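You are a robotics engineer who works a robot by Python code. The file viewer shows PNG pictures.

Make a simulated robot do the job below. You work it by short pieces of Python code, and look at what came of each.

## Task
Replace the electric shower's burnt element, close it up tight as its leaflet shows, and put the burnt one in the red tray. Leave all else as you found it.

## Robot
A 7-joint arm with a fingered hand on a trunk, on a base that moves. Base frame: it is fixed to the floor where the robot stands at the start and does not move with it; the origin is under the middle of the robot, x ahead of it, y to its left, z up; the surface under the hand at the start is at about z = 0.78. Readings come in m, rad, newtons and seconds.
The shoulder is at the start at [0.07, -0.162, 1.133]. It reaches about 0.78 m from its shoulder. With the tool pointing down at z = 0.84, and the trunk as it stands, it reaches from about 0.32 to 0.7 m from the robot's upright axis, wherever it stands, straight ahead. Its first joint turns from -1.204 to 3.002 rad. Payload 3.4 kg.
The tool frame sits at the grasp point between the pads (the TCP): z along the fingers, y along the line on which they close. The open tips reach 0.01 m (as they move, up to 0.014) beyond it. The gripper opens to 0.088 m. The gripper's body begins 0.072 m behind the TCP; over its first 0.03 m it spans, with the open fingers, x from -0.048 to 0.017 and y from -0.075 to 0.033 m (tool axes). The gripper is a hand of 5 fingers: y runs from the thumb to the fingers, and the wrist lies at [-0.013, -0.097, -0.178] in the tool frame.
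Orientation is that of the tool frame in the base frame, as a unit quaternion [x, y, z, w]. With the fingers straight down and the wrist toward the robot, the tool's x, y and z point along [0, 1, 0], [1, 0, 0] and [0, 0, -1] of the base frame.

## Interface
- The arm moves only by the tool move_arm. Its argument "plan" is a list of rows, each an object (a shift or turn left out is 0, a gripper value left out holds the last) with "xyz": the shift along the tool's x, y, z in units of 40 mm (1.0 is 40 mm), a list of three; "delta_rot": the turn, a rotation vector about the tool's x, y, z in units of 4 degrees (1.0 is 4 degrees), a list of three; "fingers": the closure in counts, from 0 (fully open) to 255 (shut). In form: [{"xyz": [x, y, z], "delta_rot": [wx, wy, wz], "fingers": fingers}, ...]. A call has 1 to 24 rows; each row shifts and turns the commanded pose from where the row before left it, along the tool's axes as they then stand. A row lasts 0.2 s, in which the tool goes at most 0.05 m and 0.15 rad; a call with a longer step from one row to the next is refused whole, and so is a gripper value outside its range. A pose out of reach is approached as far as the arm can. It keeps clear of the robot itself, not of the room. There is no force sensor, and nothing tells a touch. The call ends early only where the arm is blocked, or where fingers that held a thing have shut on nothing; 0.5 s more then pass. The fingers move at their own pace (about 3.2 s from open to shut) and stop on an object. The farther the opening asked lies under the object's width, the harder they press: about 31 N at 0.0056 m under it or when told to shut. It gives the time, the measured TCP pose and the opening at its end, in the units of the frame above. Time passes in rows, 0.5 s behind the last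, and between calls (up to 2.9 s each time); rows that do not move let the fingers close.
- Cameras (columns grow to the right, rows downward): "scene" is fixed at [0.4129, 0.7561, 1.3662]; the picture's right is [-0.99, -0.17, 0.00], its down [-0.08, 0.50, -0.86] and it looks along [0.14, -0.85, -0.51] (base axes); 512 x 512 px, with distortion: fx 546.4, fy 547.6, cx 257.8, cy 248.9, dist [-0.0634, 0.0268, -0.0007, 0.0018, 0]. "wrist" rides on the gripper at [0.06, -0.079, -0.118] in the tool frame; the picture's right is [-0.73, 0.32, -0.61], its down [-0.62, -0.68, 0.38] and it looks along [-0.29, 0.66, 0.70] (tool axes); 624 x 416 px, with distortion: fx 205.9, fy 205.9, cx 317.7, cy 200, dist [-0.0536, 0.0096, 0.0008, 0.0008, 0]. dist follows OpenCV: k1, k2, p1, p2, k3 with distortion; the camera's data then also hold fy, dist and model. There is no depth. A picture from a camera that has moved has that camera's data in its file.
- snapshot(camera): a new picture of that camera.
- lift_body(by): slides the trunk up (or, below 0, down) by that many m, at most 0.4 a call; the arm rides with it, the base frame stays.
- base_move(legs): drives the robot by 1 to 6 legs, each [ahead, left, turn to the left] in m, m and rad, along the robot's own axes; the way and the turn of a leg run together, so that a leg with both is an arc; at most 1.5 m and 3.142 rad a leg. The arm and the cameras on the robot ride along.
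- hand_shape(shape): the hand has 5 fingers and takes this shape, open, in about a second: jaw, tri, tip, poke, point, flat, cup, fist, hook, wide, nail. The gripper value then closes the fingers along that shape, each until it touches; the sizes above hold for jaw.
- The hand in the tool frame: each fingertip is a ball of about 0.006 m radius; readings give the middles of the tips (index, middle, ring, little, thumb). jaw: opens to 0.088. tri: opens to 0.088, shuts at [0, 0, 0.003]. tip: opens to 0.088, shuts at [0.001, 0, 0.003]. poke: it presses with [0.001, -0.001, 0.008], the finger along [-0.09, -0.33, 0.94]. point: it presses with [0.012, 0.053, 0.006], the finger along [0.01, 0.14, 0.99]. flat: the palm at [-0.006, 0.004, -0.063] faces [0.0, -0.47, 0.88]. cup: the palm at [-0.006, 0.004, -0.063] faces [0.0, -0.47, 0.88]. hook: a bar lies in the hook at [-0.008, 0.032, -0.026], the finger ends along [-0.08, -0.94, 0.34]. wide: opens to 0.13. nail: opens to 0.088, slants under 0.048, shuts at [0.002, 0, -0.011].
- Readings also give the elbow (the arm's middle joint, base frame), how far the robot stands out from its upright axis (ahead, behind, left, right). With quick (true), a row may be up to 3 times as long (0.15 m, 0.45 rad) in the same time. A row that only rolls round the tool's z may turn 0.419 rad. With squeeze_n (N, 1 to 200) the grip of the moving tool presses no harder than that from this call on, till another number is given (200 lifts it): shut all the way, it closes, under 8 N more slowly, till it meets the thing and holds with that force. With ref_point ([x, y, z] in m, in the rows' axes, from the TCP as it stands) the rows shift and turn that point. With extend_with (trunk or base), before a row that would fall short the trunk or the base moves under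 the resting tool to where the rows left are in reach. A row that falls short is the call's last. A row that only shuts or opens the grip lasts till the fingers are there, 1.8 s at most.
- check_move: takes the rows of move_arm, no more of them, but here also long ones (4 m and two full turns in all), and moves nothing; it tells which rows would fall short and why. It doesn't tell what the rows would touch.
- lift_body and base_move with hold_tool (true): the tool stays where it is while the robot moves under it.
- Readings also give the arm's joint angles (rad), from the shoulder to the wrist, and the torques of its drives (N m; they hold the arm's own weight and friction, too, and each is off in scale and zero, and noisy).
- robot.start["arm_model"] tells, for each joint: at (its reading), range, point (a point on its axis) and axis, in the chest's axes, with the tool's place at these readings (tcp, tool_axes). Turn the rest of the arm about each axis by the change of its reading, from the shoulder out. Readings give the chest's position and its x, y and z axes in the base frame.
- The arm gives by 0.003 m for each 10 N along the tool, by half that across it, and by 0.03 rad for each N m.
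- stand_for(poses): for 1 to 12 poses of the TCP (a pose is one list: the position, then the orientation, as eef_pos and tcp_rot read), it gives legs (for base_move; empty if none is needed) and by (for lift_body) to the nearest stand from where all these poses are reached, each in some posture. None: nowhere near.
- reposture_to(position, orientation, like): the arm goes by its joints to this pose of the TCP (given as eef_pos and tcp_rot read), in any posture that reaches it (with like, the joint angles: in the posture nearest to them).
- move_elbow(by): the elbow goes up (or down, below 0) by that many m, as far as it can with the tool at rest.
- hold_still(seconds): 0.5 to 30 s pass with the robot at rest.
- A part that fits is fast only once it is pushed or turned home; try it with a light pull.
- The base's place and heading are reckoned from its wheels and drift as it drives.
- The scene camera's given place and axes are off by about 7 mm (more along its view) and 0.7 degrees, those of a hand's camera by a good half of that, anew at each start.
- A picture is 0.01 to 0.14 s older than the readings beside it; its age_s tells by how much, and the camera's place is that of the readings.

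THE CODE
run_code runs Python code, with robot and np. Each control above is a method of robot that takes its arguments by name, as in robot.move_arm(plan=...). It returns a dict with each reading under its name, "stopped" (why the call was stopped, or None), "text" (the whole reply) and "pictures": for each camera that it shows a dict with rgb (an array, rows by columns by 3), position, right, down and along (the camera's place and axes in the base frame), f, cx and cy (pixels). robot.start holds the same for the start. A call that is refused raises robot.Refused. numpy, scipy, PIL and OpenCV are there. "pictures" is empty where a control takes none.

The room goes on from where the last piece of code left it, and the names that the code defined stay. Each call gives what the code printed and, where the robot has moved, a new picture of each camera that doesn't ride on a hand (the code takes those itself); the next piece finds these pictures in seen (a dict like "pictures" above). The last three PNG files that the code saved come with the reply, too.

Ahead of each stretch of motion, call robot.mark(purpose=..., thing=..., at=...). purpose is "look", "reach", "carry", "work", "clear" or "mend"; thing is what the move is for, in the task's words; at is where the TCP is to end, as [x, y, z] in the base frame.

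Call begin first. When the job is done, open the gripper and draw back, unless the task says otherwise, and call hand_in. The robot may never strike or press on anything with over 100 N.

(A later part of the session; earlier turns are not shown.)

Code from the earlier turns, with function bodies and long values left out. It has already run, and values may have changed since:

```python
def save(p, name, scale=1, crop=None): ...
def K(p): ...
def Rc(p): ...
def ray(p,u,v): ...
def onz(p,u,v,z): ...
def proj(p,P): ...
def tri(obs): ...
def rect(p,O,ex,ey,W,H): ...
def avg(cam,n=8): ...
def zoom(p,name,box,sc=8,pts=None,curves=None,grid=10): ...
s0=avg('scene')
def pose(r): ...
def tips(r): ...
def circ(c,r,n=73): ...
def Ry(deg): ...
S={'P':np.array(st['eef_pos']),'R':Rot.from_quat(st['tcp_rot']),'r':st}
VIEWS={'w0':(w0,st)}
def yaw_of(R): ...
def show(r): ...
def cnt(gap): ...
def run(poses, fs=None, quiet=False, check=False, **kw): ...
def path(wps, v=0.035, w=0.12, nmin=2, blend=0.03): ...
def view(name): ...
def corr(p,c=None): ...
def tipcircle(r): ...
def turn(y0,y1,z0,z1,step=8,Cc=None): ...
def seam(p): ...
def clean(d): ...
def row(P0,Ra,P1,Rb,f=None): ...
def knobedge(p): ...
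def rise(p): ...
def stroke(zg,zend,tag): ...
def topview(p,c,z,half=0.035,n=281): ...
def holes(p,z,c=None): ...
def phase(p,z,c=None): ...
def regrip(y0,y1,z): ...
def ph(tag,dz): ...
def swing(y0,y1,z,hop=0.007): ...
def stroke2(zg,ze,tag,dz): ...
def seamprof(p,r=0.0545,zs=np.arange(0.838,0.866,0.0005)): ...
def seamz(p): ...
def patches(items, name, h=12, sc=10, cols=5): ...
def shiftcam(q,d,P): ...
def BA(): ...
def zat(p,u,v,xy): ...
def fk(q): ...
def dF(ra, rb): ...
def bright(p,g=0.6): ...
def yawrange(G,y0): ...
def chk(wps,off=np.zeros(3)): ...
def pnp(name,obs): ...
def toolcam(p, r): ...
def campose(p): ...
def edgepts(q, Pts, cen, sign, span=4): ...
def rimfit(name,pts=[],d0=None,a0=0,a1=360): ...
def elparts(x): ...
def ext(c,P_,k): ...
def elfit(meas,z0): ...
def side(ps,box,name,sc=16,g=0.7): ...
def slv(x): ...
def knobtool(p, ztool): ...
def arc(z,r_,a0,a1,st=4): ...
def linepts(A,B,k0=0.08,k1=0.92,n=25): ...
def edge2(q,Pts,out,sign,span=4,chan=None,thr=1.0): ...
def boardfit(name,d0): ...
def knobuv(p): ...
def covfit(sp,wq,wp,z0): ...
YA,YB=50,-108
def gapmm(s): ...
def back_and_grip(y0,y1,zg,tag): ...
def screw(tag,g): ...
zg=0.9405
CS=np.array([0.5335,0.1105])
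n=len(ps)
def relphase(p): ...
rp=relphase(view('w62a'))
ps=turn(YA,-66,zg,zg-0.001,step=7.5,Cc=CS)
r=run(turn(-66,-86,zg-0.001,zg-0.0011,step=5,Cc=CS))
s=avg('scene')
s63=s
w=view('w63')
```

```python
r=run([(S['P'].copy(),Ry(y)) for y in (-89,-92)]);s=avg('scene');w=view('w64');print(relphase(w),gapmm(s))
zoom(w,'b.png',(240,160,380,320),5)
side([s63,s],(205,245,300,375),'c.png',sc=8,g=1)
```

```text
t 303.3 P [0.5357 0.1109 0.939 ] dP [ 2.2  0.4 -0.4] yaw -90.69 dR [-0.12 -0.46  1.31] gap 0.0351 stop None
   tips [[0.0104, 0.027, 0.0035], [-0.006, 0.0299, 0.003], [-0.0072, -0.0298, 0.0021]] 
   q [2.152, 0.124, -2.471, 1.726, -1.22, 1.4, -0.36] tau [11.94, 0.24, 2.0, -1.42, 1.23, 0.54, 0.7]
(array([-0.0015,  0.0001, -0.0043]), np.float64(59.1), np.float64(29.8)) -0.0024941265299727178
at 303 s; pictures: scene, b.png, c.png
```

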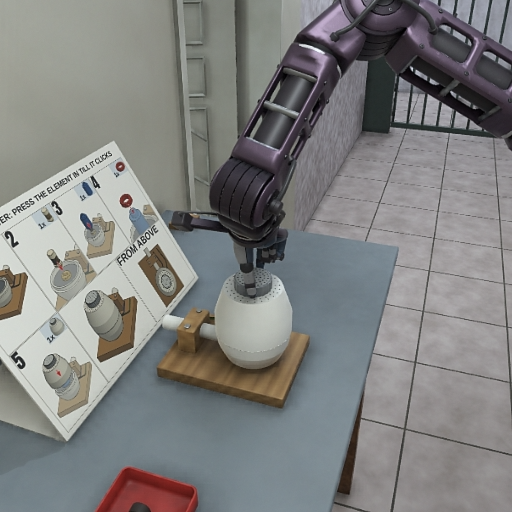

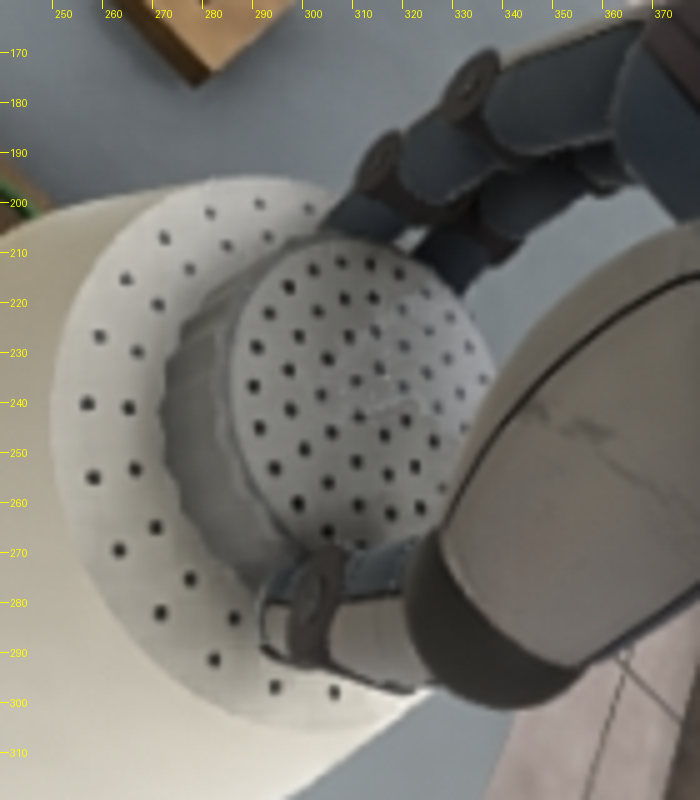

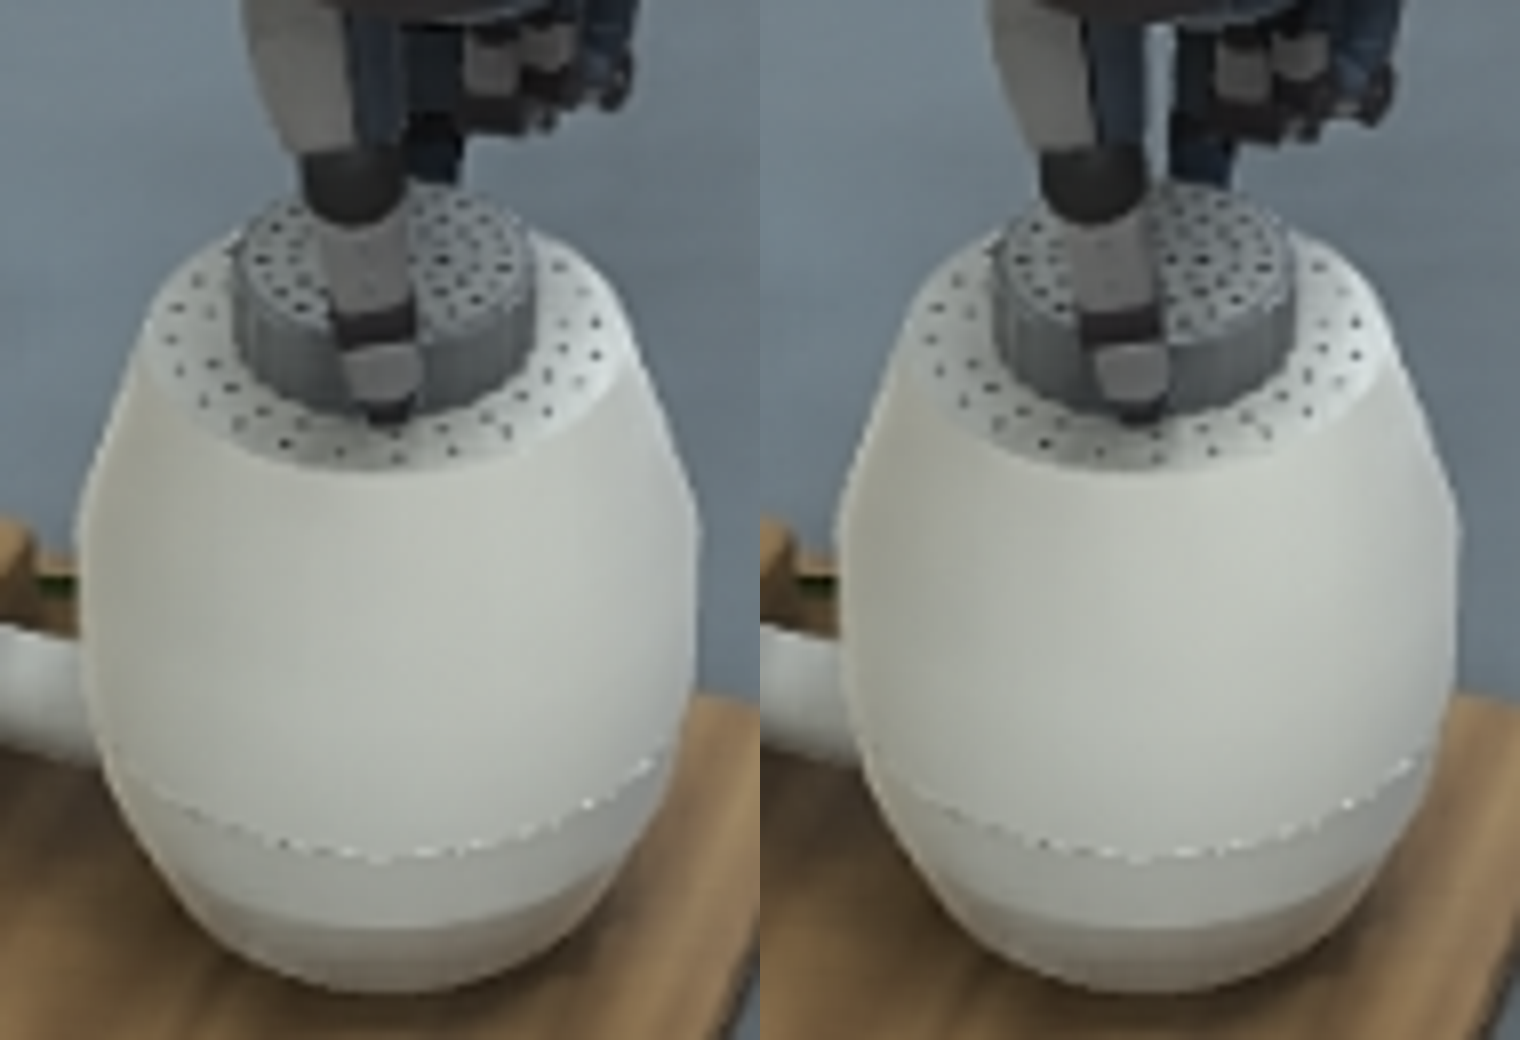

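```python
END=np.array([0.49,0.10,1.06])
robot.mark(purpose='clear',thing="shower's cover",at=END.tolist())
r=run([(S['P'].copy(),S['R'])],0)
assert r['finger_gap']>0.07
P=S['P'].copy()
ps=path([(P+[0,0,0.05],Ry(-90)),(END,Ry(-20))],v=0.025,w=0.13,blend=0.02)
assert 'every row' in run(ps,check=True)
r=run(ps,0)
if r['stopped']:
    S['P'],S['R']=pose(r);r=run(path([(END,Ry(-20))],v=0.025,w=0.13),0)
s=avg('scene');w=view('wend');print(gapmm(s),rise(s))
save(w,'a.png',2)
side([s0,s],(0,130,420,512),'b.png',sc=2,g=1)
side([s0,s],(205,245,300,375),'c.png',sc=8,g=1)
```

```text
t 305.2 P [0.5351 0.1112 0.9373] dP [ 1.6  0.7 -2.1] yaw -92.18 dR [-0.   -0.23 -0.18] gap 0.0818 stop None
   tips [[0.0079, 0.0508, 0.002], [-0.0072, 0.0501, 0.0046], [-0.0001, -0.0507, 0.0008]] 
   q [2.147, 0.122, -2.473, 1.716, -1.204, 1.405, -0.349] tau [14.74, -0.26, 2.76, -2.62, -0.24, 0.39, -0.05]
13 every row is in reach
t 308.5 P [0.4895 0.1001 1.0595] dP [-0.5  0.1 -0.5] yaw -20.20 dR [-0.09 -0.07 -0.2 ] gap 0.0818 stop None
   tips [[0.0079, 0.0508, 0.002], [-0.0072, 0.0501, 0.0046], [-0.0001, -0.0507, 0.0008]] 
   q [2.578, 0.599, -2.332, 2.306, -1.672, 1.175, -1.246] tau [9.27, -3.49, 3.48, -3.56, -0.45, 0.19, -0.02]
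0.020441055822328913 0.09886613516666488
at 311 s; pictures: scene, a.png, b.png, c.png
```

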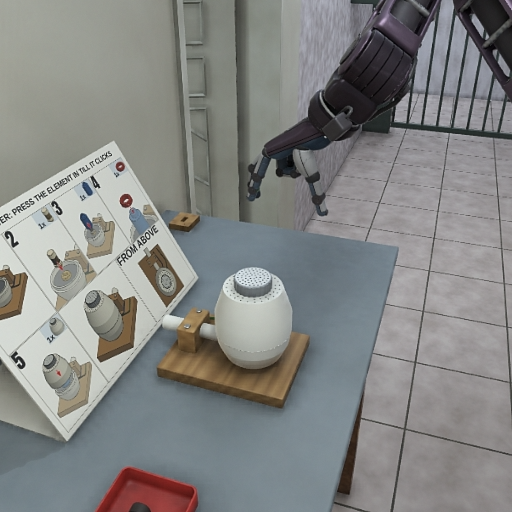

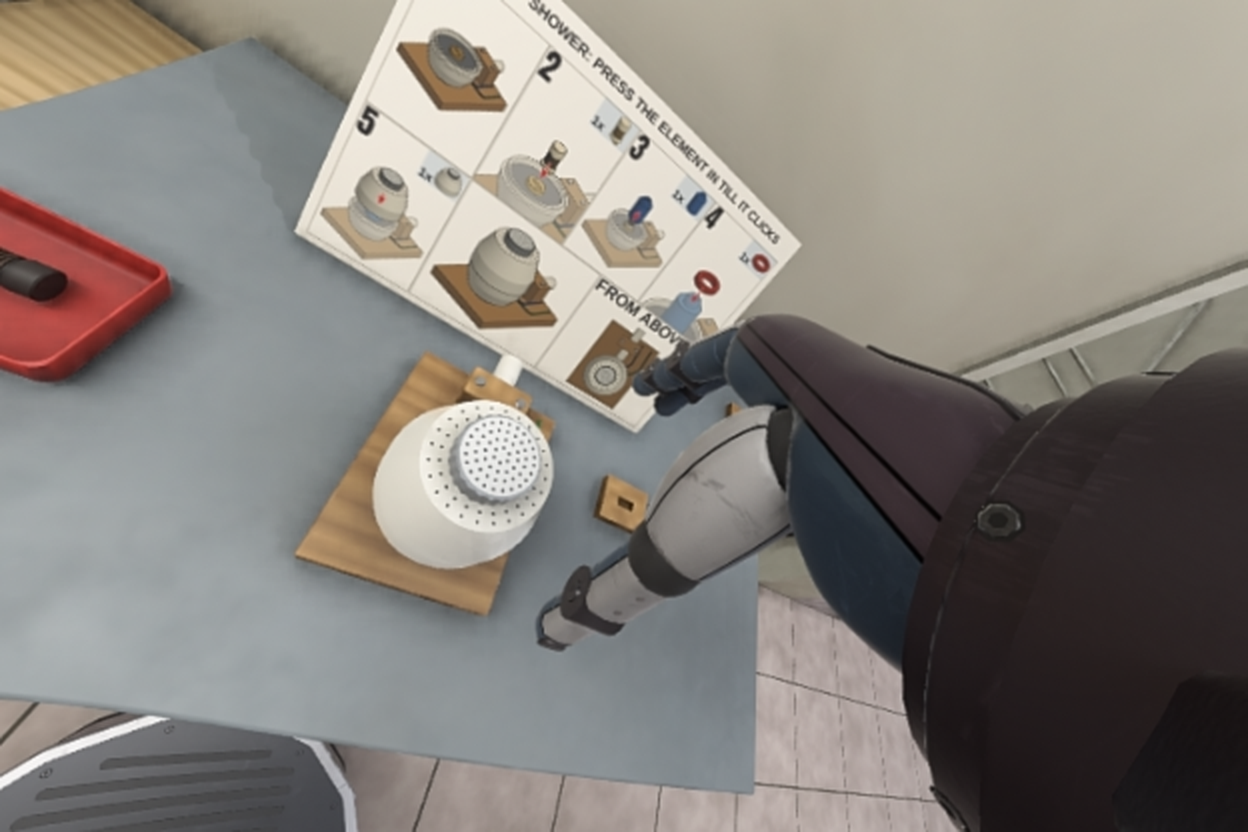

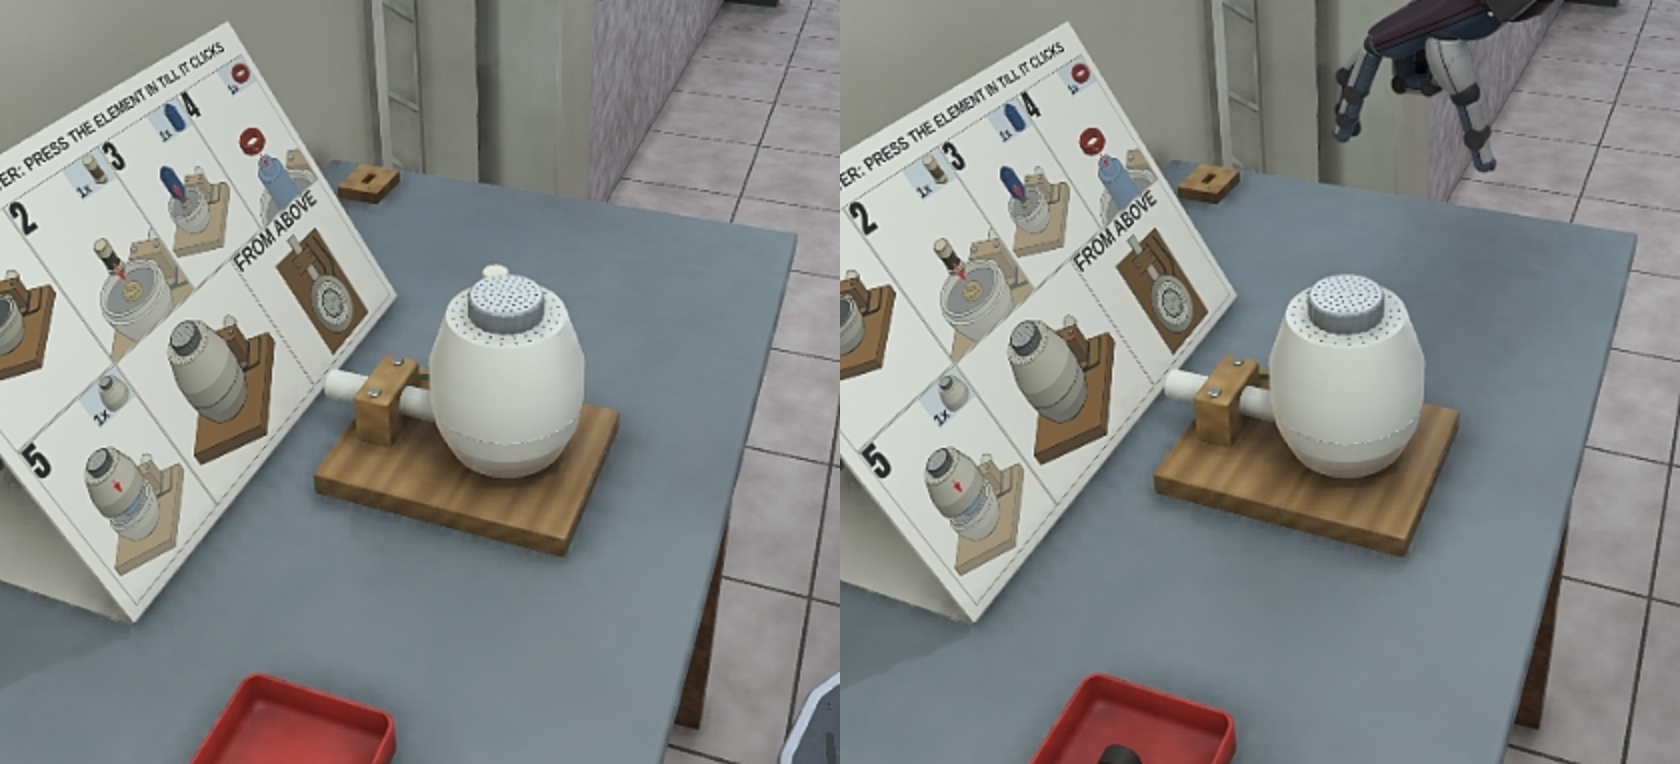

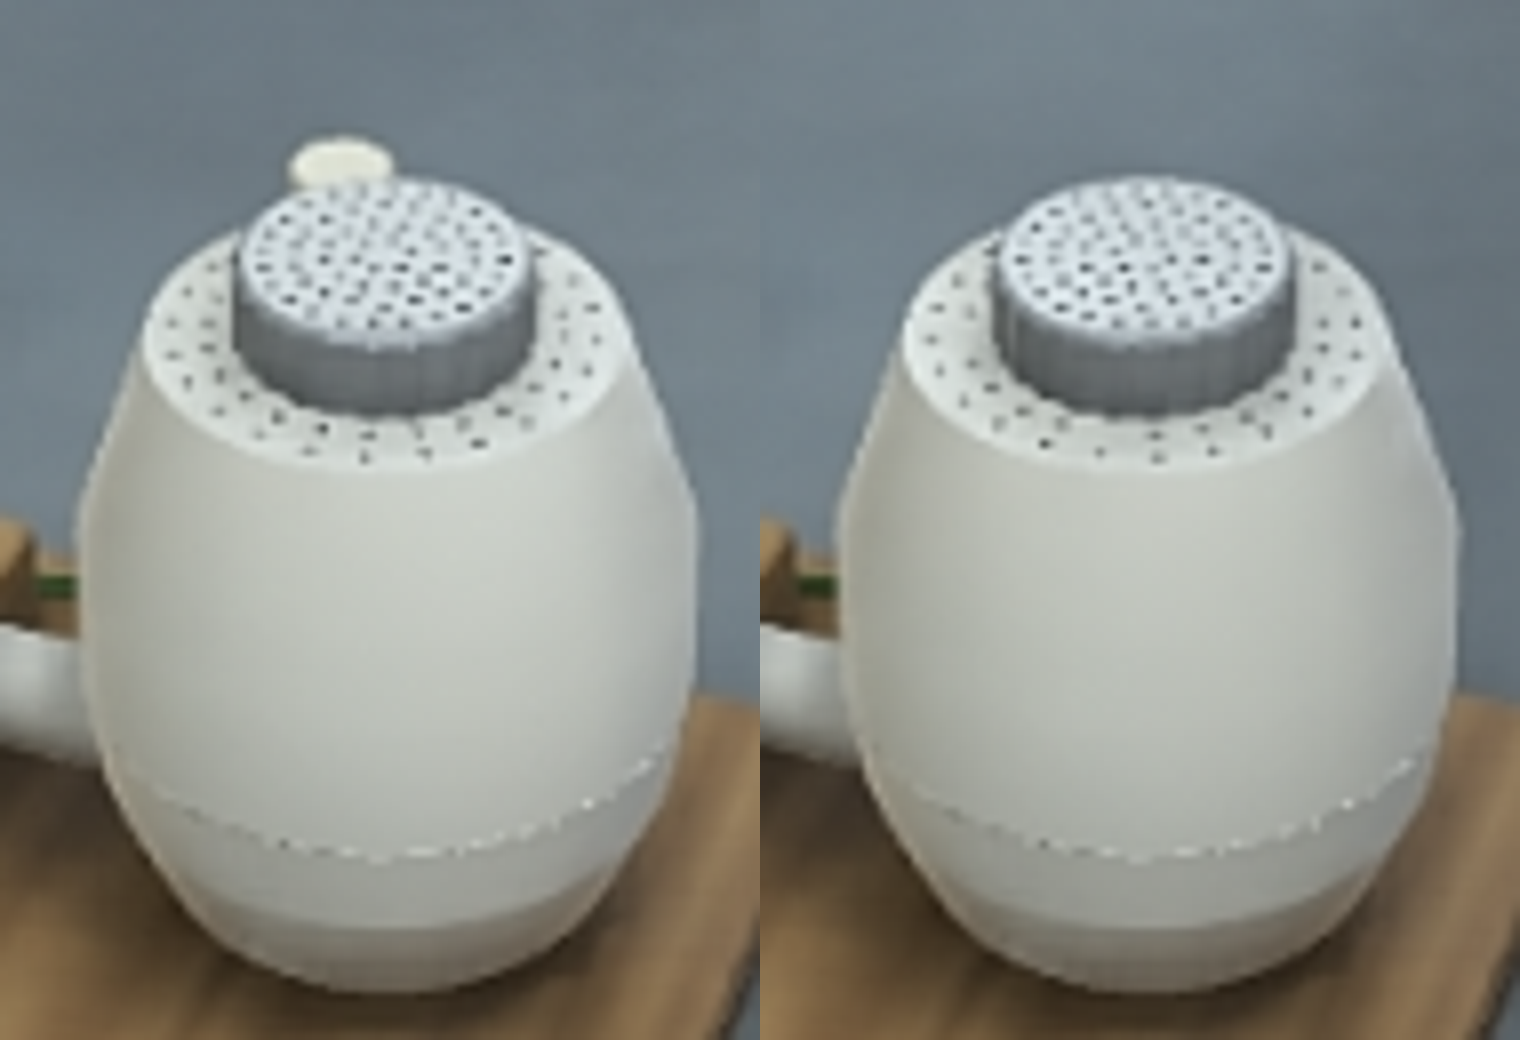

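Request:
hand_in()

```text
Handed in.
```

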